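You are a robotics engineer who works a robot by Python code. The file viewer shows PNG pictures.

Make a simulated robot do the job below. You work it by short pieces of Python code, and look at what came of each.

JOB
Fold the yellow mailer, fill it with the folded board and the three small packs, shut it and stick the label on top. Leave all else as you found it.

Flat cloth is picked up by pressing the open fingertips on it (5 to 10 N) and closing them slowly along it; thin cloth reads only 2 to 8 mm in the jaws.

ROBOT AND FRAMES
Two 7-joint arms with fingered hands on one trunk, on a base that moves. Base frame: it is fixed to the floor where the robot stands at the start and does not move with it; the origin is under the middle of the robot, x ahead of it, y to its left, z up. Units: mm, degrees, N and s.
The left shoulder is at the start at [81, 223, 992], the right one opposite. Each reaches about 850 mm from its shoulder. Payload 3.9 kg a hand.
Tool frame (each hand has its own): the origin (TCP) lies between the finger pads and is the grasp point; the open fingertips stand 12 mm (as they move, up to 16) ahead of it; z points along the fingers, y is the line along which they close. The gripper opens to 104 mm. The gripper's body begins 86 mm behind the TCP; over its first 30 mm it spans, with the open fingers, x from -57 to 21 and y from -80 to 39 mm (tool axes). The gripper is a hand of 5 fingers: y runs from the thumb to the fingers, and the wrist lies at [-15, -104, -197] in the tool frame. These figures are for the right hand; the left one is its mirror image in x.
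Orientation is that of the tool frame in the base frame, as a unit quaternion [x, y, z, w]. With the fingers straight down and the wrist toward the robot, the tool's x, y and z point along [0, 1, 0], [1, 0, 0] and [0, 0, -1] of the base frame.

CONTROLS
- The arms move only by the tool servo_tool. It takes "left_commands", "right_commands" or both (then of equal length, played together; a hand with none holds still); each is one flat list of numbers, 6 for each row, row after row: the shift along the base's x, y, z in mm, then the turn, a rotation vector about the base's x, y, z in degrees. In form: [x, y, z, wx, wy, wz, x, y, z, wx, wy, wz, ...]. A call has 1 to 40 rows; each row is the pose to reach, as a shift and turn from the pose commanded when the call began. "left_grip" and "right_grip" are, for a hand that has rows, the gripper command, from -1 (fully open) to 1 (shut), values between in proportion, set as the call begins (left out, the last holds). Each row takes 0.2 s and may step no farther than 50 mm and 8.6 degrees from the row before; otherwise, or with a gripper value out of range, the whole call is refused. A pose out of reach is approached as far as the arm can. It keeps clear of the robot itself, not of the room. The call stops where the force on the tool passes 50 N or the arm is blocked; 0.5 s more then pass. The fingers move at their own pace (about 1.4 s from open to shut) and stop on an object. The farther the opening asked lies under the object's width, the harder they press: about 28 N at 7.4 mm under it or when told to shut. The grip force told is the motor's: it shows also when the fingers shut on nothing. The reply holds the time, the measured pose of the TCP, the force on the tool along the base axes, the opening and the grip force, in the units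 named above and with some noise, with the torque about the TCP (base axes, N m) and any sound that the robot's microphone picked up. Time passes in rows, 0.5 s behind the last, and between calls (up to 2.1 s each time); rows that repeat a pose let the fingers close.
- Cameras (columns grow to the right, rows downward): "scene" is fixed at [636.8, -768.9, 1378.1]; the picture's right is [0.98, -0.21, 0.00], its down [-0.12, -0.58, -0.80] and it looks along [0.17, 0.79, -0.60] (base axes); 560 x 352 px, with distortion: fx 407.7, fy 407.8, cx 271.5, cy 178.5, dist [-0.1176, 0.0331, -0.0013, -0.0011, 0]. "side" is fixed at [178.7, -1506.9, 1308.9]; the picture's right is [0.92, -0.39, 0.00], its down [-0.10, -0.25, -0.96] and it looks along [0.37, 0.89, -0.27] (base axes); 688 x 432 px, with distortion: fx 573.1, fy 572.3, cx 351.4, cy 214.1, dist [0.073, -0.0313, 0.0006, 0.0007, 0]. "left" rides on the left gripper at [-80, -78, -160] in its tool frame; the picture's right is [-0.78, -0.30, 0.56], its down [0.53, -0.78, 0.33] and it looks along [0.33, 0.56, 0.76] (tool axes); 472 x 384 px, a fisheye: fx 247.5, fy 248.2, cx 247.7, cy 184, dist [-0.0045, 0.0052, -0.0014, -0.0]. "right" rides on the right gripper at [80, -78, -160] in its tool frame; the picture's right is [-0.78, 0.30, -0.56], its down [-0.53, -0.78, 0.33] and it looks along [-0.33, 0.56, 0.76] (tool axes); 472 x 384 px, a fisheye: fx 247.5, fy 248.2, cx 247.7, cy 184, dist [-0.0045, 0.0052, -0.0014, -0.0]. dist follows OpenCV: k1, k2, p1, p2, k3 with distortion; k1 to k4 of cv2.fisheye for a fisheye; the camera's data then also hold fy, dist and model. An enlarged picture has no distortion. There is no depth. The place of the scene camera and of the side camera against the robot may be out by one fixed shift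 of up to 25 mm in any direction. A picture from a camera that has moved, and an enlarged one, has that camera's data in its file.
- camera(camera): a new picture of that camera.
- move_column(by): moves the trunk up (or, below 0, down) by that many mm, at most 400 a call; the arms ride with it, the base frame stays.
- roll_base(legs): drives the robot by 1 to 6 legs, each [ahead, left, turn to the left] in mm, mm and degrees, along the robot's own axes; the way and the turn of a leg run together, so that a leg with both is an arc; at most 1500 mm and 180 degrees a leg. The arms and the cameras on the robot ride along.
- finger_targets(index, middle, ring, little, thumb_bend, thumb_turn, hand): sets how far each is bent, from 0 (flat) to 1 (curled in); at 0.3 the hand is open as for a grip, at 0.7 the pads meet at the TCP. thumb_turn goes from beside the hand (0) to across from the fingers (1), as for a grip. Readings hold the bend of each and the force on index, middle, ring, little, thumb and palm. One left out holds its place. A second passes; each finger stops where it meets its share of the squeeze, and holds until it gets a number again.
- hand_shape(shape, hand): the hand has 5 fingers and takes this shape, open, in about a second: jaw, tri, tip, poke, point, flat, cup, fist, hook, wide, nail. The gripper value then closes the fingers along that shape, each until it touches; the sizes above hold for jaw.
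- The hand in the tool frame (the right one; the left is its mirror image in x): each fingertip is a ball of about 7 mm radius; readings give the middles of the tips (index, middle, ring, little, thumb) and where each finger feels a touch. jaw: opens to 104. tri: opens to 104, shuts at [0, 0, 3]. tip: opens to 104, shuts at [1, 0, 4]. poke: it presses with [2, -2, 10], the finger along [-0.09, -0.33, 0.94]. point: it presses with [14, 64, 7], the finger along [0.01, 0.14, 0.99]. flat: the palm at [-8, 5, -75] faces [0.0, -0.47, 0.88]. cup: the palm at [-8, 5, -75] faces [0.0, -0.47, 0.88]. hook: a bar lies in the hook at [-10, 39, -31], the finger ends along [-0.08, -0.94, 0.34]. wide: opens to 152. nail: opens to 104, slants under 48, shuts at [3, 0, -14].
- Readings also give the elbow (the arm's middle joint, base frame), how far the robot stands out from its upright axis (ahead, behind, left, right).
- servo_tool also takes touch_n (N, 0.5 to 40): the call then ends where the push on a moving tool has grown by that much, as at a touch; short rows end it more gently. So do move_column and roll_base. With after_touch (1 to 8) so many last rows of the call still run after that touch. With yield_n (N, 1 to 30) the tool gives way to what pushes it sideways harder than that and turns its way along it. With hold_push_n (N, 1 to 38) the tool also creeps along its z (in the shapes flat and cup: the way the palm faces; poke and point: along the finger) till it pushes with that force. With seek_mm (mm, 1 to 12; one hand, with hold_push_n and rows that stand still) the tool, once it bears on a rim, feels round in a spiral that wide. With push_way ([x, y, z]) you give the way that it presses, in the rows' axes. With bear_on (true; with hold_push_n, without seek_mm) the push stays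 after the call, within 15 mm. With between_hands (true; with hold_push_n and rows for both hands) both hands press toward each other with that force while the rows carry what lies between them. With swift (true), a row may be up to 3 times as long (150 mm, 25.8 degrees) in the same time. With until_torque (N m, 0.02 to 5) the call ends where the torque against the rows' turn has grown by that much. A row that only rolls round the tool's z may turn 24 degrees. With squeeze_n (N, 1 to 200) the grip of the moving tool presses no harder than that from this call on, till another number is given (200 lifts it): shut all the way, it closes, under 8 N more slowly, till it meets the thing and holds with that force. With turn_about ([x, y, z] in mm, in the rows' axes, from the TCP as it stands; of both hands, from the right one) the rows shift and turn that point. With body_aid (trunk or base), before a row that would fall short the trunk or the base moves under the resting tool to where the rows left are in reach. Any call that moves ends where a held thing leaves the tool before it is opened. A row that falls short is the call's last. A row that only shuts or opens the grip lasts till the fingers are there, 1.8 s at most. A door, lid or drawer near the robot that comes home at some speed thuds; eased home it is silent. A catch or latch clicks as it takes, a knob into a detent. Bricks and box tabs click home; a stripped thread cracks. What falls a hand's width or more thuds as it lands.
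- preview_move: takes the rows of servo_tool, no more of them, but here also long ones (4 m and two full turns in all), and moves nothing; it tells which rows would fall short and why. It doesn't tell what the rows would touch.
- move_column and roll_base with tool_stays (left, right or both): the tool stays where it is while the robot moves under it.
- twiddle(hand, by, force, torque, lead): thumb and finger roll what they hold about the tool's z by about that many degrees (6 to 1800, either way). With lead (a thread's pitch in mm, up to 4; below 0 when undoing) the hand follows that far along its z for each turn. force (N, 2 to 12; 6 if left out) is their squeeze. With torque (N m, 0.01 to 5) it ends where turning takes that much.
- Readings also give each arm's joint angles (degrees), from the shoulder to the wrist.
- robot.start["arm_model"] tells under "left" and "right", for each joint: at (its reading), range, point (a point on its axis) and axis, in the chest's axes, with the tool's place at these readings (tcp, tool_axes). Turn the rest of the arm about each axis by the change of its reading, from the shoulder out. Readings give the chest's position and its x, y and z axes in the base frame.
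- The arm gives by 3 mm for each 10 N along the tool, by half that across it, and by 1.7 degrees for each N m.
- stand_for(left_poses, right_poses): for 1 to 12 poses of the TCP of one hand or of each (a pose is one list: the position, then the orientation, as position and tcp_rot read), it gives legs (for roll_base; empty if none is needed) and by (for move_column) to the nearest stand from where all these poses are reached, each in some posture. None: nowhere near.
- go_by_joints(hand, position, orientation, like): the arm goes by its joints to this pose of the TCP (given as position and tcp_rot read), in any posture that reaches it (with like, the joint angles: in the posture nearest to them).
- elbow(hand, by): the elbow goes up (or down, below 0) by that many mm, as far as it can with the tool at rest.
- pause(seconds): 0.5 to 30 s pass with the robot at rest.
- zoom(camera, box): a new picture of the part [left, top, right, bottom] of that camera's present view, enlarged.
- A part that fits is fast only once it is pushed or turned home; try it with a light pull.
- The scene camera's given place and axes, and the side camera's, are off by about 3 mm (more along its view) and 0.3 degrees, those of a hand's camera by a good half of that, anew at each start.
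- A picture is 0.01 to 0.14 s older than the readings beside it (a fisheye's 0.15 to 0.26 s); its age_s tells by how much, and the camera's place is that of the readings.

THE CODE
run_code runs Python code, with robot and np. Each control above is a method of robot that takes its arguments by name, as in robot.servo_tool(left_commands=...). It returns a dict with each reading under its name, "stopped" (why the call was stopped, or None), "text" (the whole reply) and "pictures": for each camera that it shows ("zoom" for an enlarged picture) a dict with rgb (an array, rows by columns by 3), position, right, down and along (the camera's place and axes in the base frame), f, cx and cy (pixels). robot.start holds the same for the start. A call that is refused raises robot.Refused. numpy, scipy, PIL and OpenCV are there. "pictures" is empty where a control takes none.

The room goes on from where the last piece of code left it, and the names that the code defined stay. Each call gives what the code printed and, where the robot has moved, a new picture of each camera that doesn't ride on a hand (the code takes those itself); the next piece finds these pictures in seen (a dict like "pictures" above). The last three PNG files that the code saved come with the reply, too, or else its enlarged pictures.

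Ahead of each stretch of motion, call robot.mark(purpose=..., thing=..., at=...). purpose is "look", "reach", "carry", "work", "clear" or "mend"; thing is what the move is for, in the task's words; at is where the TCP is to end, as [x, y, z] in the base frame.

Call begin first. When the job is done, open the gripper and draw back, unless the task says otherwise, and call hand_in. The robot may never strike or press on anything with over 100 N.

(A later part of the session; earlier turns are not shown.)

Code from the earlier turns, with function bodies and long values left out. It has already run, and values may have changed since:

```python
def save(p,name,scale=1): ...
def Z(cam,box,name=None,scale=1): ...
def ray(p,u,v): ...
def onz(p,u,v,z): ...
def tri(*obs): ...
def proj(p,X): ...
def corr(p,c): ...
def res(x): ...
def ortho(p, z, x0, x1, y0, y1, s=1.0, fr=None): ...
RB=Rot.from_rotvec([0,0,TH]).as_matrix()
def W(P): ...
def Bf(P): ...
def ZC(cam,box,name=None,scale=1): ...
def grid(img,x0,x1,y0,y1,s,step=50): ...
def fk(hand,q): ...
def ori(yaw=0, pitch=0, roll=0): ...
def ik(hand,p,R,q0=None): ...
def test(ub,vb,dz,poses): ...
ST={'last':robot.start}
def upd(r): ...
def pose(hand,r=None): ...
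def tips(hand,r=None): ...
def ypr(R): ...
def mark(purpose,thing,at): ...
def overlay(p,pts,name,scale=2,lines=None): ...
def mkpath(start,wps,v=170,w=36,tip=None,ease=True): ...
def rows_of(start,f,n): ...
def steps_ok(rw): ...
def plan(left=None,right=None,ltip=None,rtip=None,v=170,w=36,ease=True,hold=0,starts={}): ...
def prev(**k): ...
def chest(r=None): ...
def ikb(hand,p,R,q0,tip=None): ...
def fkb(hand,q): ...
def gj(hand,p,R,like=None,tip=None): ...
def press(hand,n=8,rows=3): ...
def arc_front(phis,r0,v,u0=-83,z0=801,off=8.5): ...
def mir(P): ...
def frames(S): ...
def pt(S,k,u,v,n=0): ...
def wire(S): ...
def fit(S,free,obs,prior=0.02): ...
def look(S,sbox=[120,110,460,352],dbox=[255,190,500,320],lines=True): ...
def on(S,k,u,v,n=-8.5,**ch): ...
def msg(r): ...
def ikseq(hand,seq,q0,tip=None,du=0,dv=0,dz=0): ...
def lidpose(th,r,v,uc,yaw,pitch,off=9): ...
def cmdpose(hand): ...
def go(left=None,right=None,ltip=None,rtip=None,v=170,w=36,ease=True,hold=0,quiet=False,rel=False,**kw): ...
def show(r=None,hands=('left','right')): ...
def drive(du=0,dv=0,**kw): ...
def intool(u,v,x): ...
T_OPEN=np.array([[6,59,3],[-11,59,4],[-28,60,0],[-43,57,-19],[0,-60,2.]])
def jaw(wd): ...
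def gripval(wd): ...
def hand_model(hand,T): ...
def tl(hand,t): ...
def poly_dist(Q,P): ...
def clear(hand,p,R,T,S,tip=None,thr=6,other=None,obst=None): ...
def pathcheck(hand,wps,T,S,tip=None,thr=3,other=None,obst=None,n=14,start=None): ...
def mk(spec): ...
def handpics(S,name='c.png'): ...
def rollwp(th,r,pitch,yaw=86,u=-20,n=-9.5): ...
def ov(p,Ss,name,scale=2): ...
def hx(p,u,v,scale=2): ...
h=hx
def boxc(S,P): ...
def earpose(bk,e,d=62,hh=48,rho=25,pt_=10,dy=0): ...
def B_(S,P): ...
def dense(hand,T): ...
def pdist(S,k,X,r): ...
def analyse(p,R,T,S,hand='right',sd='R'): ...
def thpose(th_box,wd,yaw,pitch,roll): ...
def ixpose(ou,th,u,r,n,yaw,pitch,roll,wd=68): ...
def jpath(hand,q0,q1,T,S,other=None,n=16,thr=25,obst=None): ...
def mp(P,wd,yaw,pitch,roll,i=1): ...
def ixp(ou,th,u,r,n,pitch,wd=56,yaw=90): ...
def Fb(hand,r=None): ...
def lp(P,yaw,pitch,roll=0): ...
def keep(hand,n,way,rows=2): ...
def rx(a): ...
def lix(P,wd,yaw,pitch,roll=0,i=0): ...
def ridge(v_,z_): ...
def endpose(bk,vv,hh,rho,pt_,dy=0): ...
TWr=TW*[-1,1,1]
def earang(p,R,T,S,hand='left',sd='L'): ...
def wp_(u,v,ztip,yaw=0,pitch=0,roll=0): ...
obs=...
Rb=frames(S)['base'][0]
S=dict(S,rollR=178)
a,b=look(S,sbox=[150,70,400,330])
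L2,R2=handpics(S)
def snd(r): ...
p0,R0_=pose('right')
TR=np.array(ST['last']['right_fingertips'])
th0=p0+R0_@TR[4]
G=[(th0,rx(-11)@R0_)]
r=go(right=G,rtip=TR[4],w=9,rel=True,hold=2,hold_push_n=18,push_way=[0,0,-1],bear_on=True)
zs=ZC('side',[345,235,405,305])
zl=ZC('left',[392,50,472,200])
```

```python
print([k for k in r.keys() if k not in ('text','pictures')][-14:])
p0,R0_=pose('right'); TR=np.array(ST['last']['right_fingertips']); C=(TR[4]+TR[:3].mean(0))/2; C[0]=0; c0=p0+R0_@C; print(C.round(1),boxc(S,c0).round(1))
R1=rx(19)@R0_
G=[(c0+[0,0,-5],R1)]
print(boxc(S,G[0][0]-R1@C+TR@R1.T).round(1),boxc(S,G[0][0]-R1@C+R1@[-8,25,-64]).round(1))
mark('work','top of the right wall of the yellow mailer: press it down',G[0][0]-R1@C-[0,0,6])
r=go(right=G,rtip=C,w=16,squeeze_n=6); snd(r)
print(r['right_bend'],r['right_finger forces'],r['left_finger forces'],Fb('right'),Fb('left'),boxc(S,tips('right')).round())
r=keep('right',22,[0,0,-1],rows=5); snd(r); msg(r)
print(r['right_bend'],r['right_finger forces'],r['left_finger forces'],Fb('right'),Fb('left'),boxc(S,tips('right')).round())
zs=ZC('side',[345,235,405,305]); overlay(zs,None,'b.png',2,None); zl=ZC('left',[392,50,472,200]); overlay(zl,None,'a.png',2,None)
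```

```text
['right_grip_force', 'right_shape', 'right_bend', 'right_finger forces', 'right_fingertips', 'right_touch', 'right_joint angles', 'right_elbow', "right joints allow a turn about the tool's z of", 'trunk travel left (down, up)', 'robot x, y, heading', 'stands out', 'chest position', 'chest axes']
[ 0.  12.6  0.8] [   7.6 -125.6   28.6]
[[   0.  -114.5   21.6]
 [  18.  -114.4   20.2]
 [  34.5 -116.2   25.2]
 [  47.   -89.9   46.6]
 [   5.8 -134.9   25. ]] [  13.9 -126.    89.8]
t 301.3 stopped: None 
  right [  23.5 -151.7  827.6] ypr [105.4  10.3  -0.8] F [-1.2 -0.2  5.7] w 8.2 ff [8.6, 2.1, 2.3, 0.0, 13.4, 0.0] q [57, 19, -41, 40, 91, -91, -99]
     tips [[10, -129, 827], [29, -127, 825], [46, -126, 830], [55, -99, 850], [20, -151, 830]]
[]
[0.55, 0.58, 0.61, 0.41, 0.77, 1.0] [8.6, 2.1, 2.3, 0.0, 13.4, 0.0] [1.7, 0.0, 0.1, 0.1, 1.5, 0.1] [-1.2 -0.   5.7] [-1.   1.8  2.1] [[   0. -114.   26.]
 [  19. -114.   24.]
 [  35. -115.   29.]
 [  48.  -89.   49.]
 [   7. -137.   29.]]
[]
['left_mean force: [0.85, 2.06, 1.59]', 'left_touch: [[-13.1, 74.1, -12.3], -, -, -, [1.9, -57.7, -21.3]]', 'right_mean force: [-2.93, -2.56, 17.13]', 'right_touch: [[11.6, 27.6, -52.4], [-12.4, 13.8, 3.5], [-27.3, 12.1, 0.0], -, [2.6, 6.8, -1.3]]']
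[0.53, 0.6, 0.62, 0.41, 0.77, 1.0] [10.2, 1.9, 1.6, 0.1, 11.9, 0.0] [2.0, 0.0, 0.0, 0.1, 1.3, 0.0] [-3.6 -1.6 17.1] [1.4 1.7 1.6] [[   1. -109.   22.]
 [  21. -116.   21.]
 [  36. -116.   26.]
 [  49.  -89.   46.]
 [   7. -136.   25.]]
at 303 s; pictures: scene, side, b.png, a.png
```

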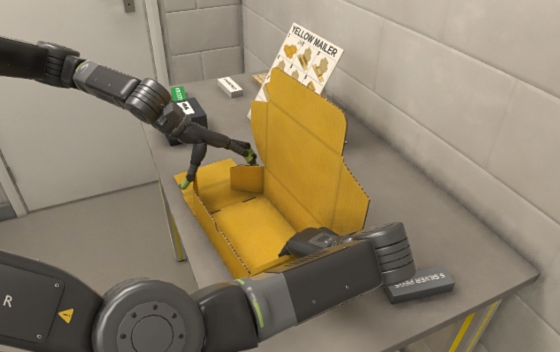

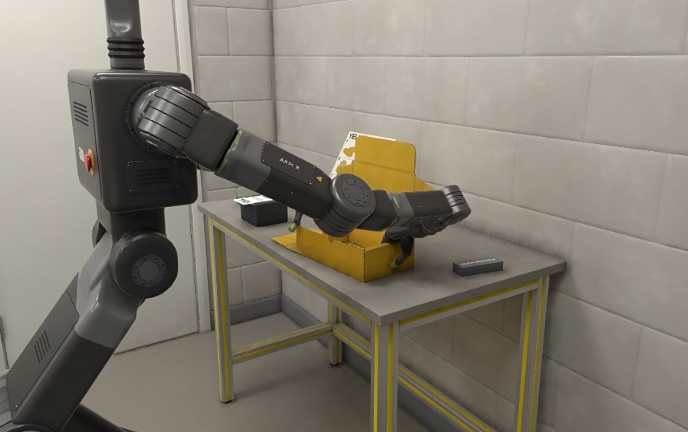

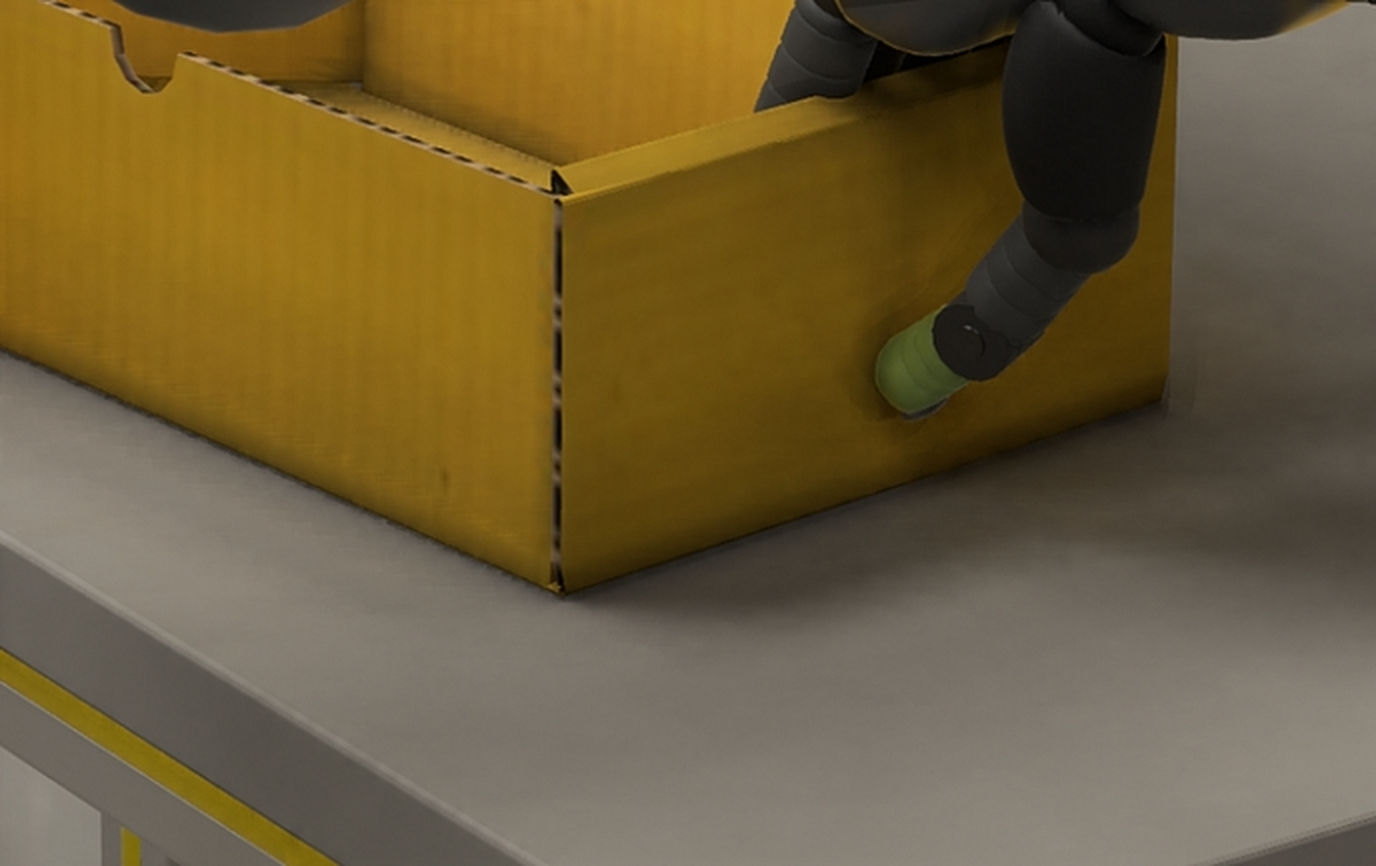

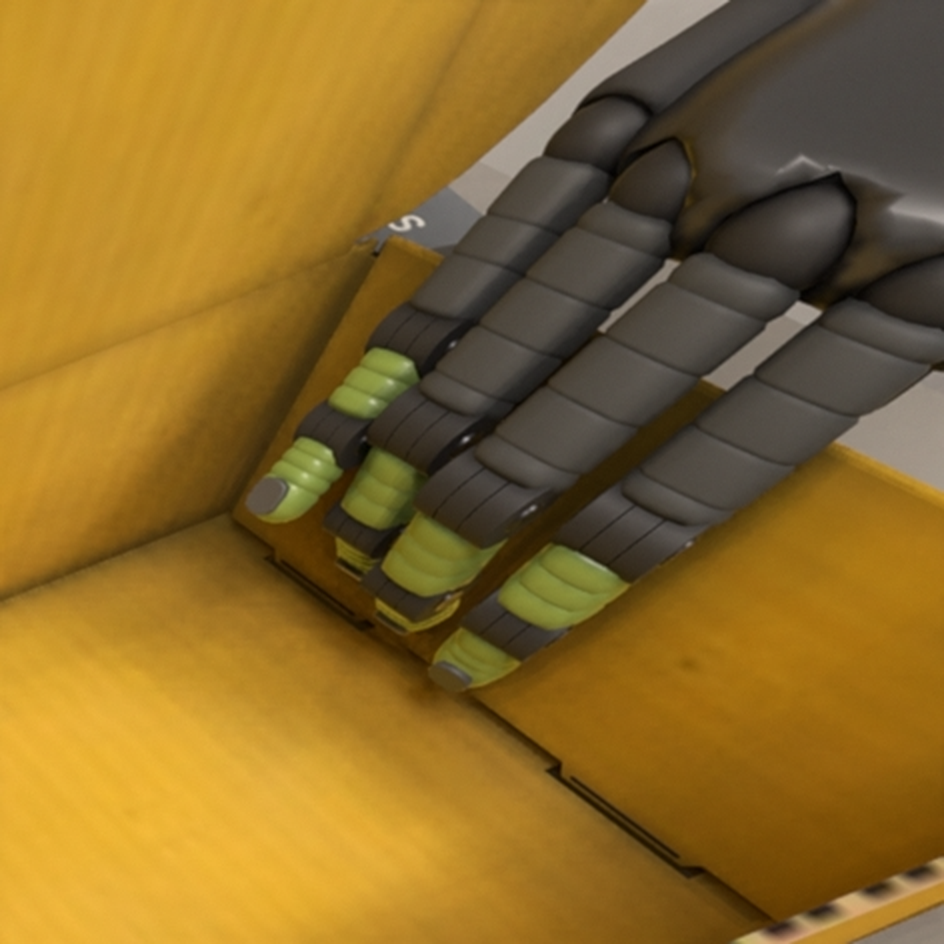

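```python
def wideT(w):
    if w<=104: return jaw(w)
    s=(w-104)/48.; T=T_OPEN+(TWr-T_OPEN)*s; T[:,2]=T_OPEN[:,2]+(TWr[:,2]-T_OPEN[:,2])*(0.55*s+0.45*s*s); return T
def earsweep(p,R,T,S,e0,hand='left',sd='L'):
    # push each ear inward from e0 until it is free
    X,r,N=dense(hand,T); X=X@R.T+p; out=[]
    for k,e in zip(('ef'+sd,'eb'+sd),e0):
        who=''
        while e<185:
            d=pdist(dict(S,**{k:e}),k,X,r)
            if d.min()>=0: break
            who=str(N[d.argmin()]); e+=1
        out.append((e,who))
    return out
def tp_(u,v,ztip,yaw=0,pitch=0,roll=0):
    R=ori(yaw+S['yaw'],pitch,roll); return B_(S,(u,v,ztip))-R@np.array([0,0,3.]),R
pl,Rl=pose('left'); print(boxc(S,pl).round(1),ypr(Rl),boxc(S,tips('left')).round())
TR=np.array(ST['last']['right_fingertips']); OR=('right',)+pose('right')+(TR,)
for wd,u0 in ((72,-4),(68,-5)):
    e=[60,60]; print('w',wd)
    for v_,z_,ro in ((152,62,-22),(135,57,-20),(120,56,-18),(100,56,-15),(80,56,-12),(65,56,-10),(50,56,-8),(35,57,-6),(20,60,-4),(5,66,-2)):
        p,R=tp_(u0,v_,z_,0,2,ro); o=earsweep(p,R,jaw(wd),S,e); e=[x[0] for x in o]
        print(v_,o,clear('left',p,R,jaw(wd),dict(S,efL=0,ebL=0),thr=6,other=OR))
```

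```text
[ -5.4 149.1  56.1] [  5.7  -0.  -23.9] [[ 75. 144.  69.]
 [ 79. 163.  64.]
 [ 78. 180.  61.]
 [ 73. 205.  72.]
 [-88. 159.  68.]]
w 72
152 [(65, 'thumb2'), (75, 'index2')] 
135 [(91, 'thumb2'), (96, 'index2')] 
120 [(116, 'thumb2'), (115, 'index2')] 
100 [(141, 'thumb2'), (134, 'index2')] 
80 [(154, 'thumb2'), (147, 'index2')] 
65 [(159, 'thumb2'), (153, 'index2')] 
50 [(162, 'thumb2'), (154, 'middle2')] 
35 [(162, ''), (154, '')] 
20 [(162, ''), (154, '')] 
5 [(162, ''), (154, '')] 
w 68
152 [(66, 'thumb2'), (76, 'index2')] 
135 [(91, 'thumb2'), (96, 'index2')] 
120 [(115, 'thumb2'), (114, 'index2')] 
100 [(140, 'thumb2'), (132, 'index2')] 
80 [(153, 'thumb2'), (145, 'index2')] 
65 [(158, 'thumb2'), (151, 'index2')] 
50 [(161, 'thumb2'), (152, 'middle2')] 
35 [(161, ''), (152, '')] 
20 [(161, ''), (152, '')] 
5 [(161, ''), (152, '')]
at 303 s; pictures: none, as the robot has not moved
```

```python
p0,R0_=pose('right'); c0=p0+R0_@C
mark('work','right wall of the yellow mailer: hold it',p0)
r=go(right=[(c0+[0,0,1],rx(-9)@R0_)],rtip=C,w=16,rel=True,squeeze_n=18,hold=1,hold_push_n=14,push_way=[0,0,-1],bear_on=True); snd(r); msg(r)
print(r['right_bend'],r['right_finger forces'],r['left_finger forces'],Fb('right'),Fb('left'),boxc(S,tips('right')).round())
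zs=ZC('side',[345,235,405,305]); overlay(zs,None,'b.png',2,None); zl=ZC('left',[392,50,472,200]); overlay(zl,None,'a.png',2,None)
```

```text
t 304.4 stopped: None 
  right [  23.7 -151.1  820. ] ypr [105.6   2.9   0. ] F [ 0.9 -1.5  7.6] w 9.4 ff [0.0, 3.8, 2.1, 0.1, 7.7, 0.0] q [57, 19, -44, 44, 86, -89, -94]
     tips [[10, -127, 817], [31, -128, 816], [46, -126, 820], [55, -96, 837], [19, -149, 823]]
[]
['left_touch: [[-12.2, 74.3, -11.5], -, -, -, [1.8, -57.7, -21.0]]', 'right_touch: [-, [-12.4, 14.7, 5.4], [-28.3, 12.3, 1.1], -, [3.4, 7.9, -1.8]]']
[0.54, 0.59, 0.62, 0.41, 0.77, 1.0] [0.0, 3.8, 2.1, 0.1, 7.7, 0.0] [2.0, 0.1, 0.0, 0.0, 1.4, 0.0] [ 0.8 -1.6  7.6] [-0.2  2.4  1.3] [[   0. -112.   16.]
 [  20. -115.   15.]
 [  36. -115.   19.]
 [  48.  -85.   36.]
 [   7. -135.   22.]]
at 304 s; pictures: scene, side, b.png, a.png
```

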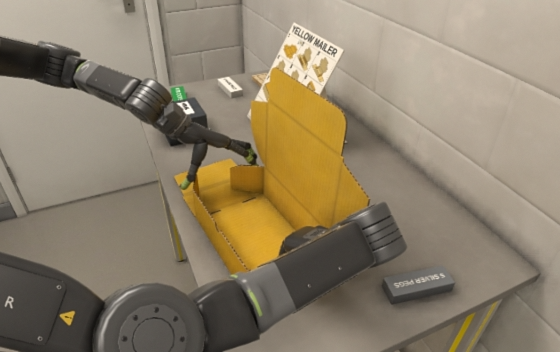

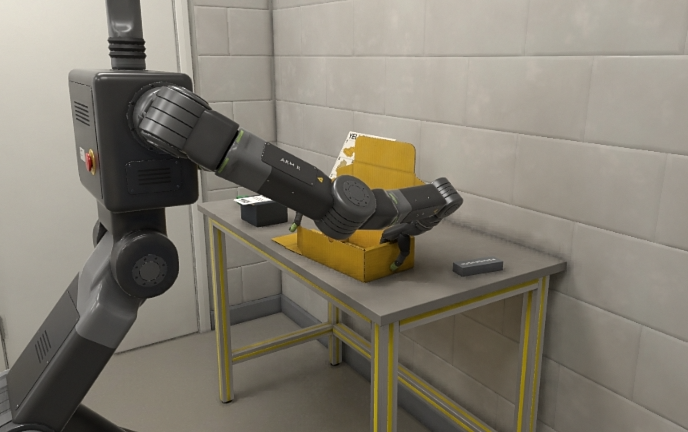

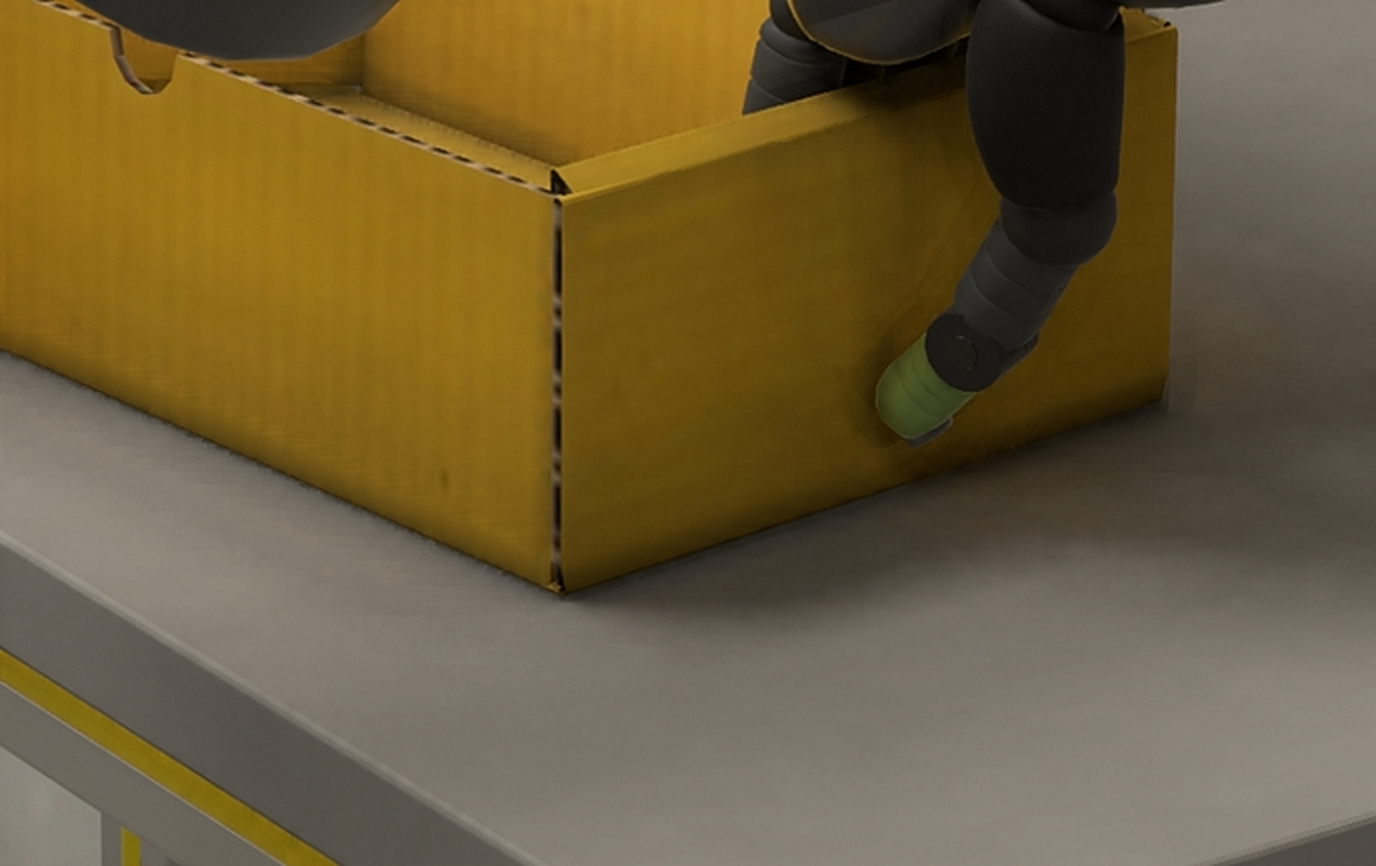

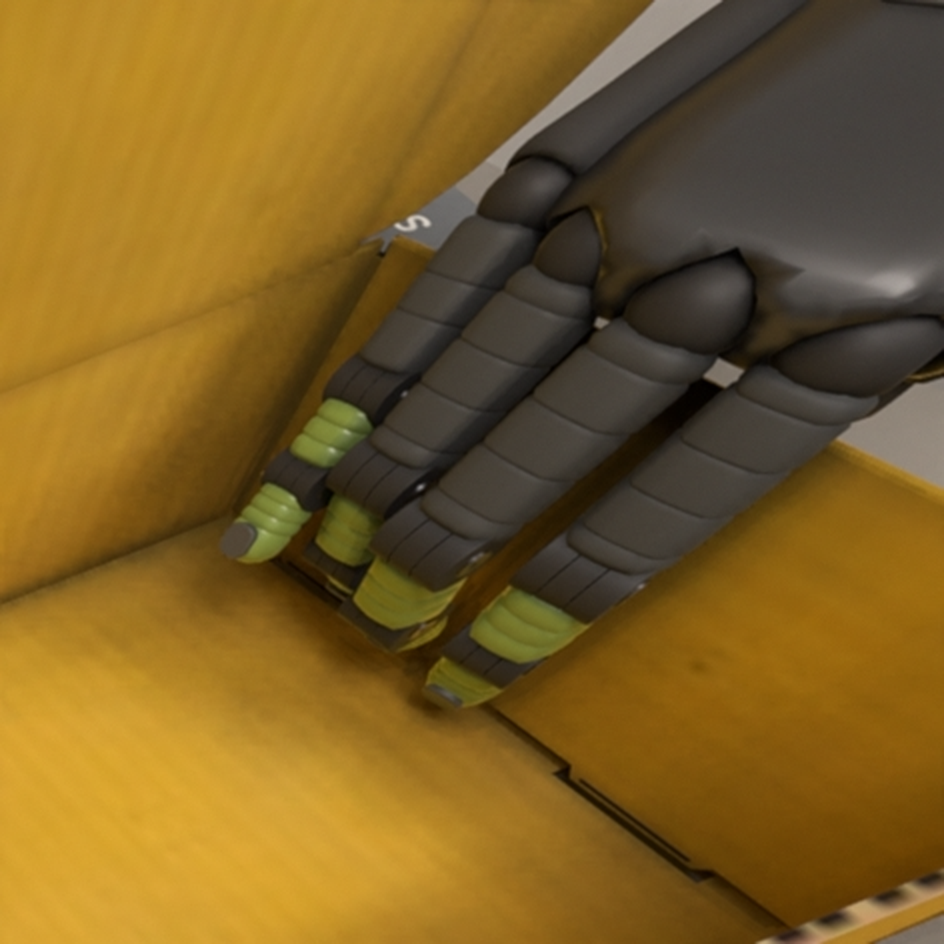

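```python
mark('work','top of the right wall of the yellow mailer: press it down',pose('right')[0]-[0,0,6])
r=keep('right',26,[0,0,-1],rows=4); snd(r); msg(r); show(r,['right'])
print(r['right_bend'],r['right_finger forces'],r['left_finger forces'],Fb('right'),Fb('left'),boxc(S,tips('right')).round())
zs=ZC('side',[345,235,405,305]); overlay(zs,None,'b.png',2,None); zl=ZC('left',[392,50,472,200]); overlay(zl,None,'a.png',2,None)
```

```text
[]
['left_mean force: [0.34, 2.05, 0.6]', 'left_touch: [[-12.8, 75.1, -10.9], -, -, -, [4.0, -58.2, -21.5]]', 'right_mean force: [-1.19, -3.15, 16.68]', 'right_touch: [[10.4, 27.5, 13.3], [-9.9, 16.7, 10.2], [-27.1, 11.8, -0.4], -, [3.2, 6.3, -1.6]]']
t 305.5 stopped: None 
  right [  23.6 -151.1  813.8] ypr [105.6   3.8  -0.2] F [-1.8 -2.9 16.7] w 9.5 ff [7.9, 11.4, 1.8, 0.0, 9.3, 0.0] q [57, 18, -44, 42, 86, -89, -96]
     tips [[10, -127, 811], [30, -129, 810], [46, -127, 815], [55, -96, 831], [19, -151, 816]]
[0.55, 0.6, 0.62, 0.41, 0.77, 1.0] [7.9, 11.4, 1.8, 0.0, 9.3, 0.0] [2.3, 0.1, 0.0, 0.0, 0.6, 0.0] [-2.1 -2.6 16.7] [0.9 1.9 0.6] [[   0. -112.   10.]
 [  20. -116.    9.]
 [  36. -115.   14.]
 [  48.  -86.   30.]
 [   6. -136.   15.]]
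at 305 s; pictures: scene, side, b.png, a.png
```

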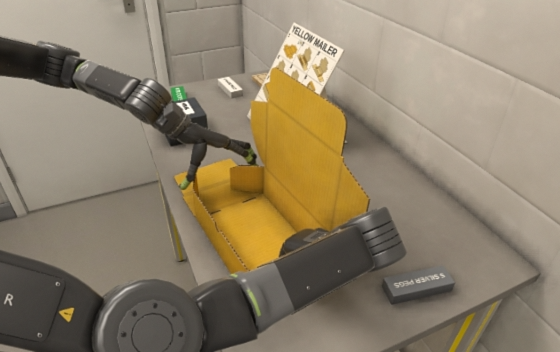

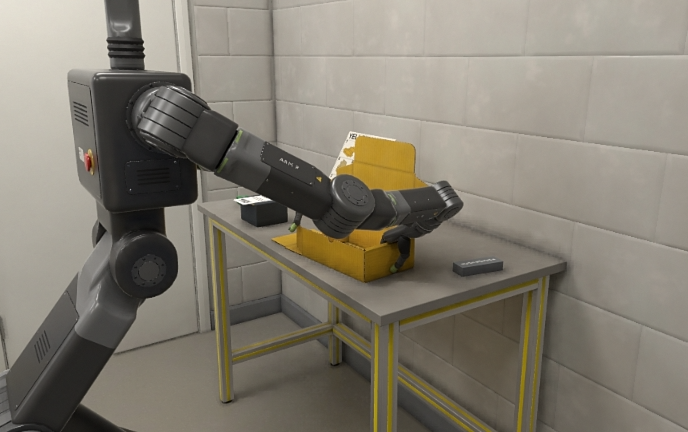

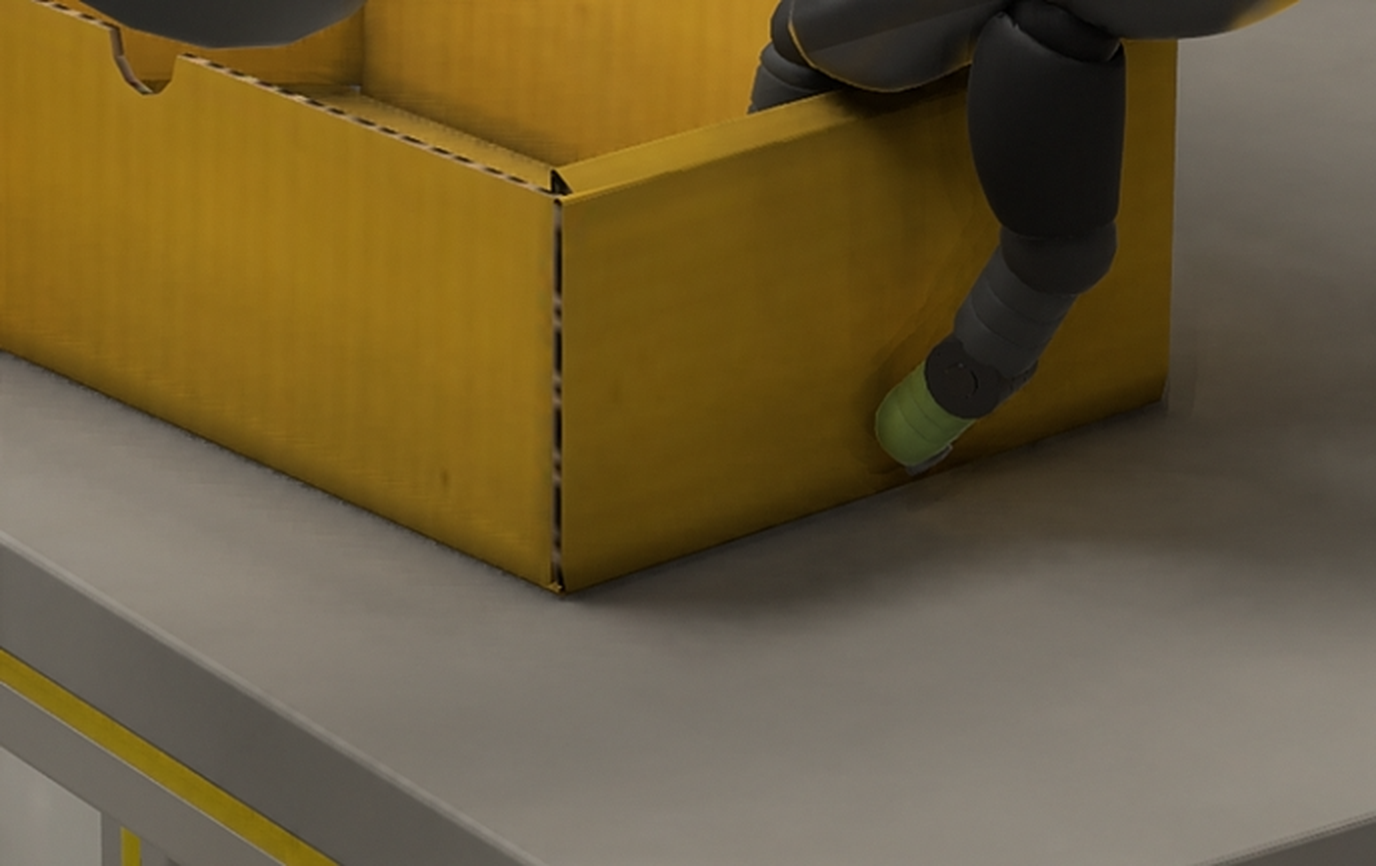

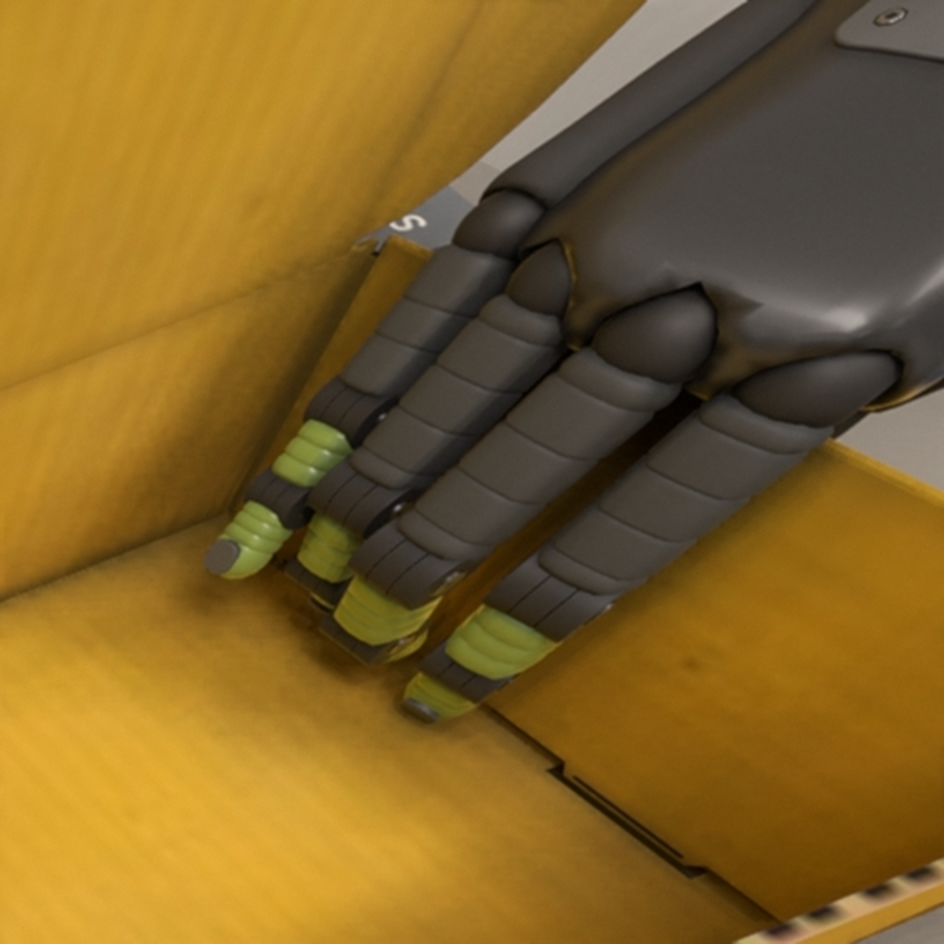

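```python
mark('work','right wall of the yellow mailer: hold it',pose('right')[0])
p0,R0_=pose('right')
r=go(right=[(p0+[0,0,2.0],R0_)],v=25,squeeze_n=24); print(r['right_finger forces'],Fb('right'))
r=upd(robot.finger_targets(index=0.62,middle=0.68,ring=0.70,thumb_bend=0.79,hand='right')); snd(r); msg(r)
print(r['right_bend'],r['right_finger forces'],r['left_finger forces'],Fb('right'),Fb('left'),boxc(S,tips('right')).round())
r=keep('right',16,[0,0,-1],rows=2); snd(r)
print(r['right_bend'],r['right_finger forces'],r['left_finger forces'],Fb('right'),Fb('left'),boxc(S,tips('right')).round())
a,b=look(S,sbox=[150,70,400,330])
L2,R2=handpics(S)
```

```text
t 306.9 stopped: None 
  right [  23.  -150.5  817. ] ypr [105.4   2.3   0.4] F [-0.  -2.1 -1.1] w 9.3 ff [0.1, 2.0, 1.3, 0.0, 5.4, 0.1] q [56, 20, -44, 46, 85, -89, -93]
     tips [[10, -128, 813], [30, -129, 813], [46, -126, 817], [54, -95, 833], [19, -150, 818]]
[0.1, 2.0, 1.3, 0.0, 5.4, 0.1] [-0.3 -2.1 -1.1]
[]
['left_mean force: [0.11, 2.06, 1.01]', 'left_touch: [[-13.1, 73.2, -11.2], -, -, -, [3.0, -58.0, -21.2]]', 'right_mean force: [-0.02, -2.42, -0.32]', 'right_touch: [[7.6, 17.0, 5.3], [-10.6, 13.4, 6.7], [-28.5, 12.2, 3.0], -, [3.2, 7.8, -0.6]]']
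[0.58, 0.59, 0.61, 0.41, 0.77, 1.0] [6.0, 7.4, 4.3, 0.0, 20.7, 0.0] [2.2, 0.0, 0.0, 0.0, 1.3, 0.1] [-0.7 -2.3 -0.3] [0.7 1.9 1. ] [[   1. -115.   12.]
 [  18. -116.   11.]
 [  36. -116.   14.]
 [  47.  -85.   33.]
 [   6. -134.   17.]]
[]
[0.6, 0.61, 0.63, 0.41, 0.78, 1.0] [4.4, 10.5, 3.0, 0.0, 16.0, 0.0] [1.9, 0.0, 0.0, 0.1, 1.0, 0.0] [-2.7 -3.6 10.5] [1.3 2.1 0.9] [[   1. -116.   11.]
 [  18. -117.    9.]
 [  36. -116.   12.]
 [  47.  -84.   31.]
 [   6. -135.   15.]]
at 309 s; pictures: scene, side, a.png, b.png, c.png
```

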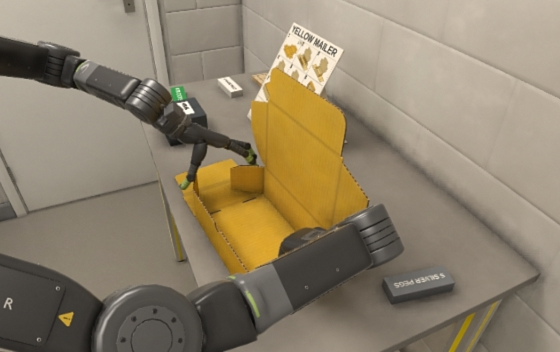

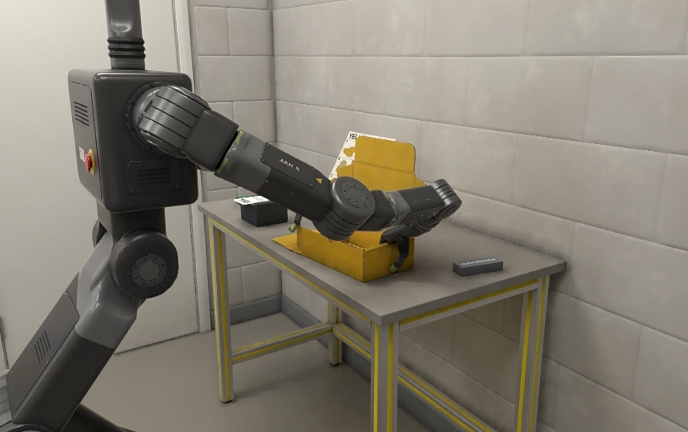

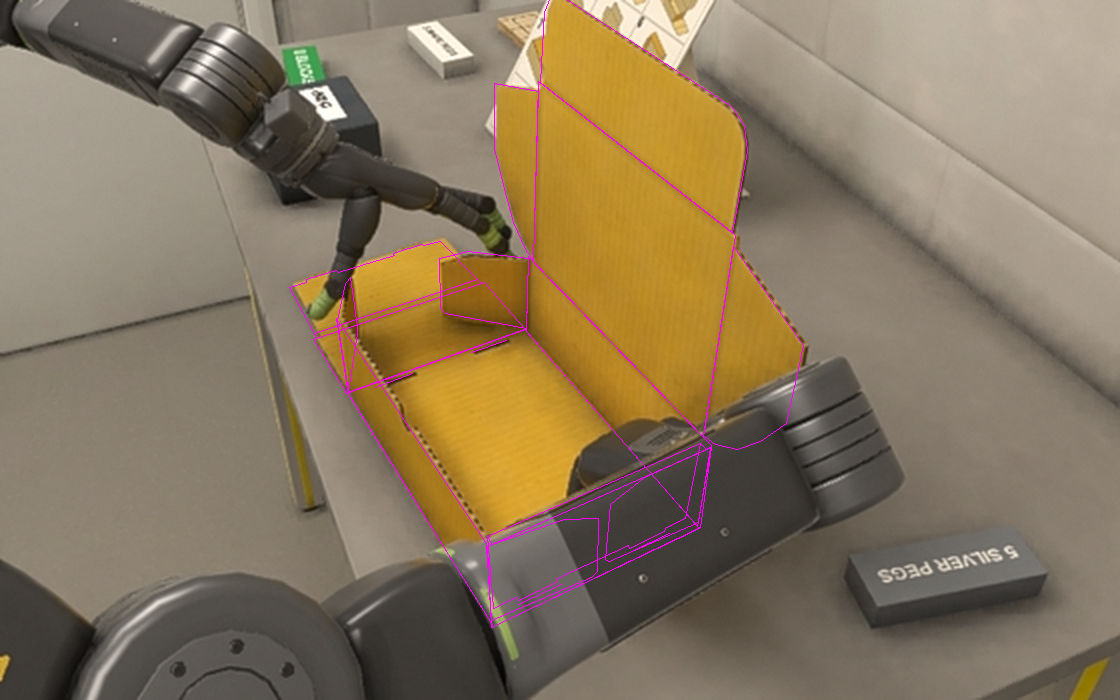

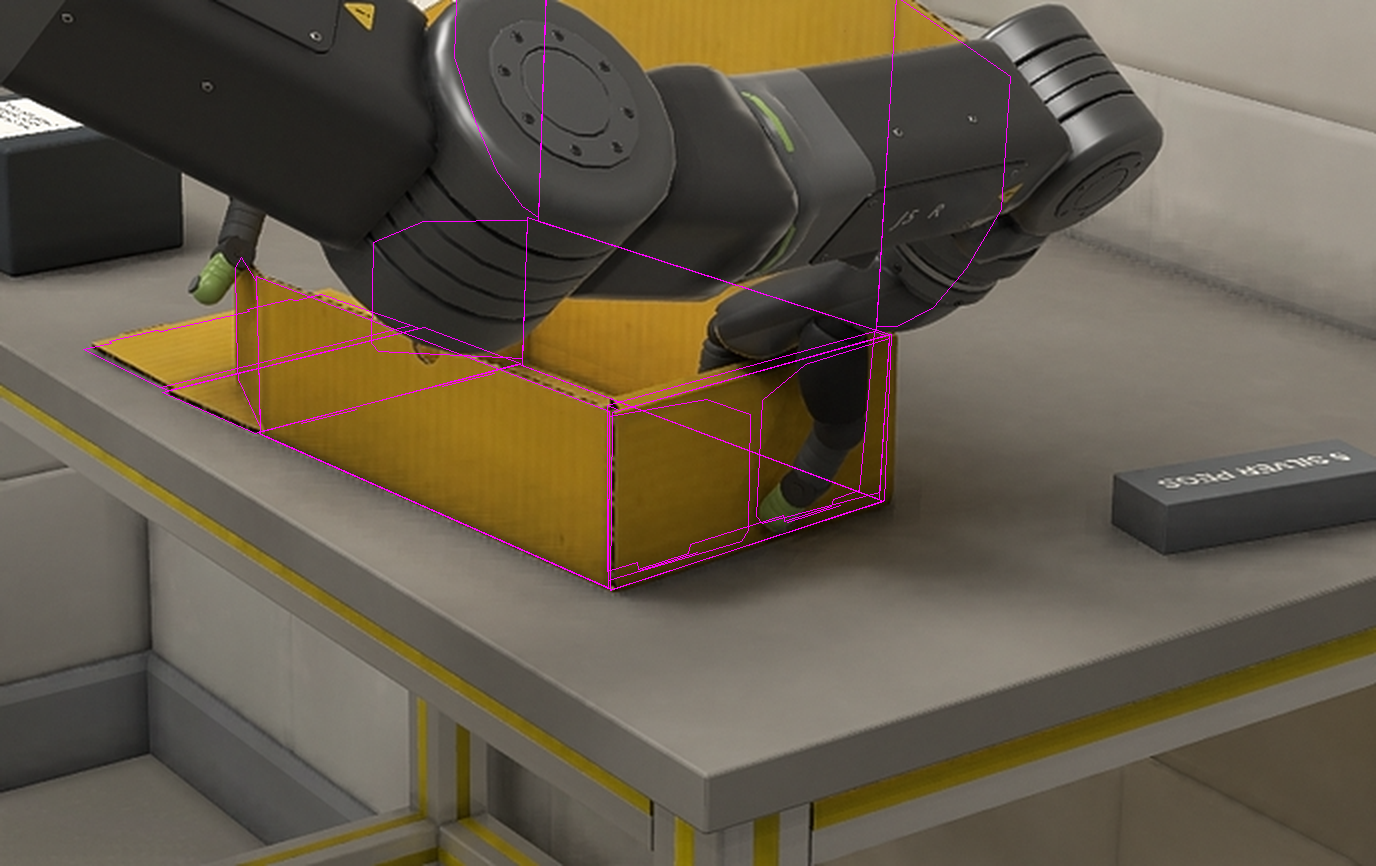

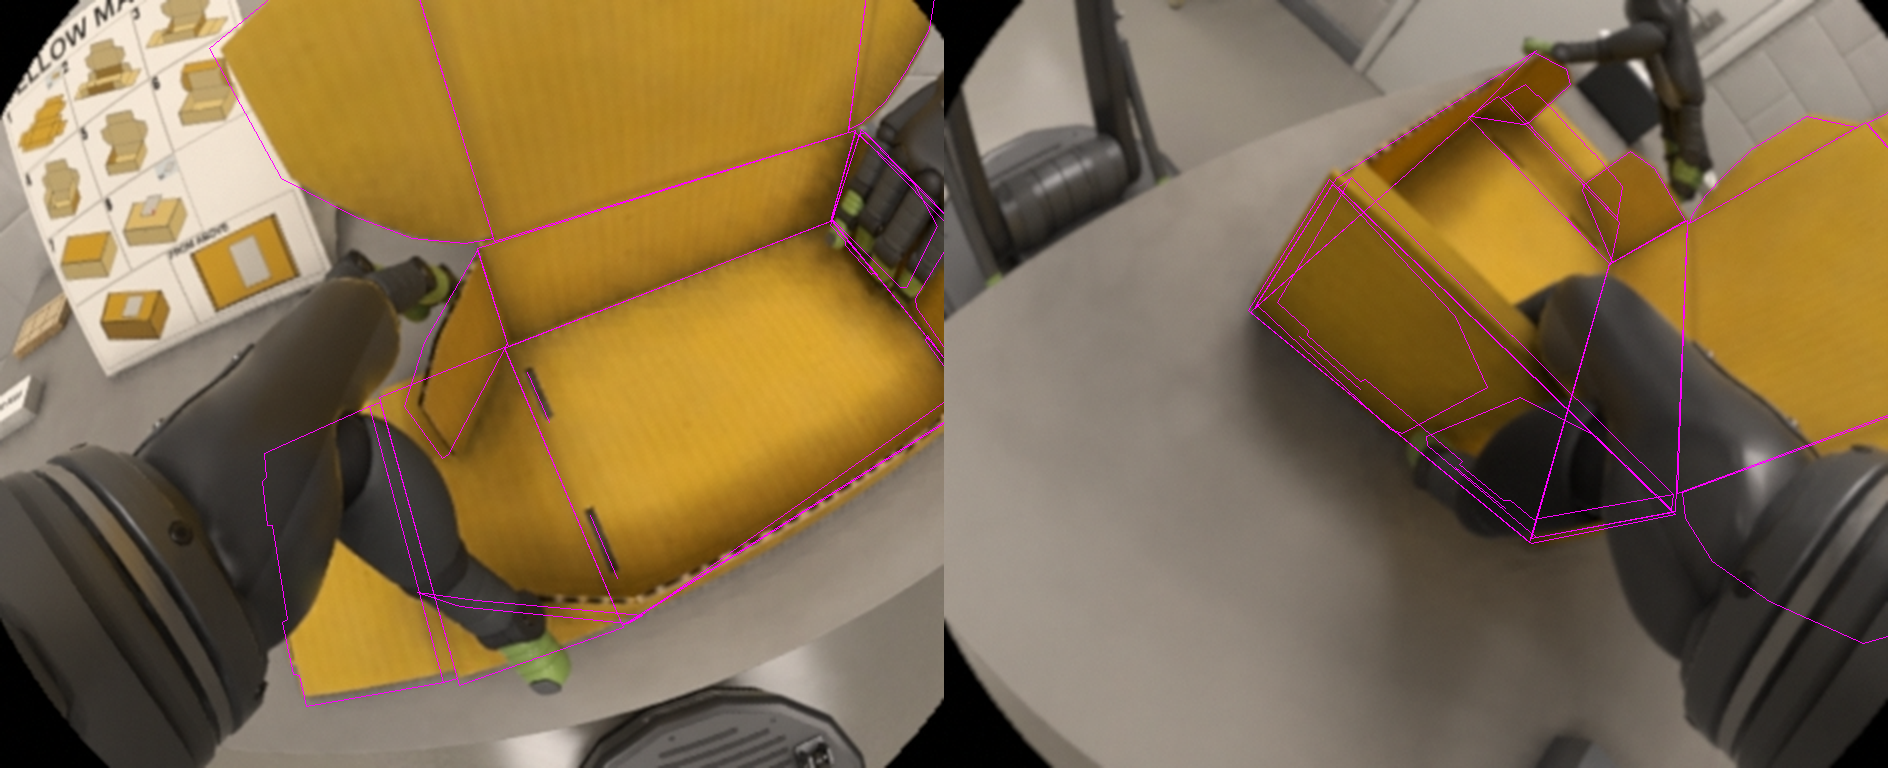

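```python
pl,Rl=pose('left')
mark('work','left ears of the yellow mailer: fold them in',tp_(-1.5,10,62,0,2,-3)[0])
r=go(left=[(pl+Rb@[2,11,6],Rl)],v=50,left_grip=-1,squeeze_n=10); print(r['left_shape'],r['left_width'],r['left_finger forces'],Fb('left'),Fb('right'))
gv=1-2*70/(152. if r['left_shape']=='wide' else 104.)
P1=tp_(-1.5,158,62,0,1,-22)
r=go(left=[P1],v=25,w=10,hold=2,left_grip=float(gv)); msg(r); print(r['left_width'],r['left_finger forces'],Fb('left'),Fb('right'),boxc(S,tips('left')).round())
S=dict(S,efL=60,ebL=68)
a,b=look(S,sbox=[150,70,400,330])
L2,R2=handpics(S)
```

```text
t 309.9 stopped: None 
  left [-24.7 141.1 861.7] ypr [  5.4   0.  -23.9] F [0.1 0.1 0. ] w 148.0 ff [0.1, 0.0, 0.0, 0.1, 0.0, 0.1] q [49, 49, -69, 110, 32, -53, 80]
     tips [[57, 145, 877], [57, 165, 870], [54, 181, 866], [47, 206, 877], [-108, 143, 873]]
wide 148.0 [0.1, 0.0, 0.0, 0.1, 0.0, 0.1] [0.1 0.1 0. ] [-4.2 -1.9 14.2]
t 311.9 stopped: None 
  left [-24.3 142.  866.4] ypr [  6.9   1.3 -22.1] F [-0.4  0.6  0.5] w 109.0 ff [1.5, 0.1, 0.0, 0.0, 1.6, 0.0] q [49, 48, -68, 111, 29, -57, 82]
     tips [[36, 144, 868], [25, 157, 860], [27, 175, 857], [24, 195, 869], [-82, 135, 865]]
['left_mean force: [-0.53, 0.49, 0.5]', 'left_touch: [[-10.1, 55.2, 3.5], -, -, -, [-2.8, -52.2, 1.9]]', 'right_mean force: [-2.8, -3.12, 15.02]', 'right_touch: [[6.9, 15.2, 3.3], [-9.3, 14.9, 11.2], [-28.3, 8.8, 1.8], -, [3.0, 5.3, -2.1]]']
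109.0 [1.5, 0.1, 0.0, 0.0, 1.6, 0.0] [-0.4  0.6  0.5] [-3.6 -2.1 15. ] [[ 57. 155.  67.]
 [ 48. 169.  59.]
 [ 52. 186.  56.]
 [ 52. 207.  68.]
 [-61. 160.  64.]]
at 314 s; pictures: scene, side, a.png, b.png, c.png
```

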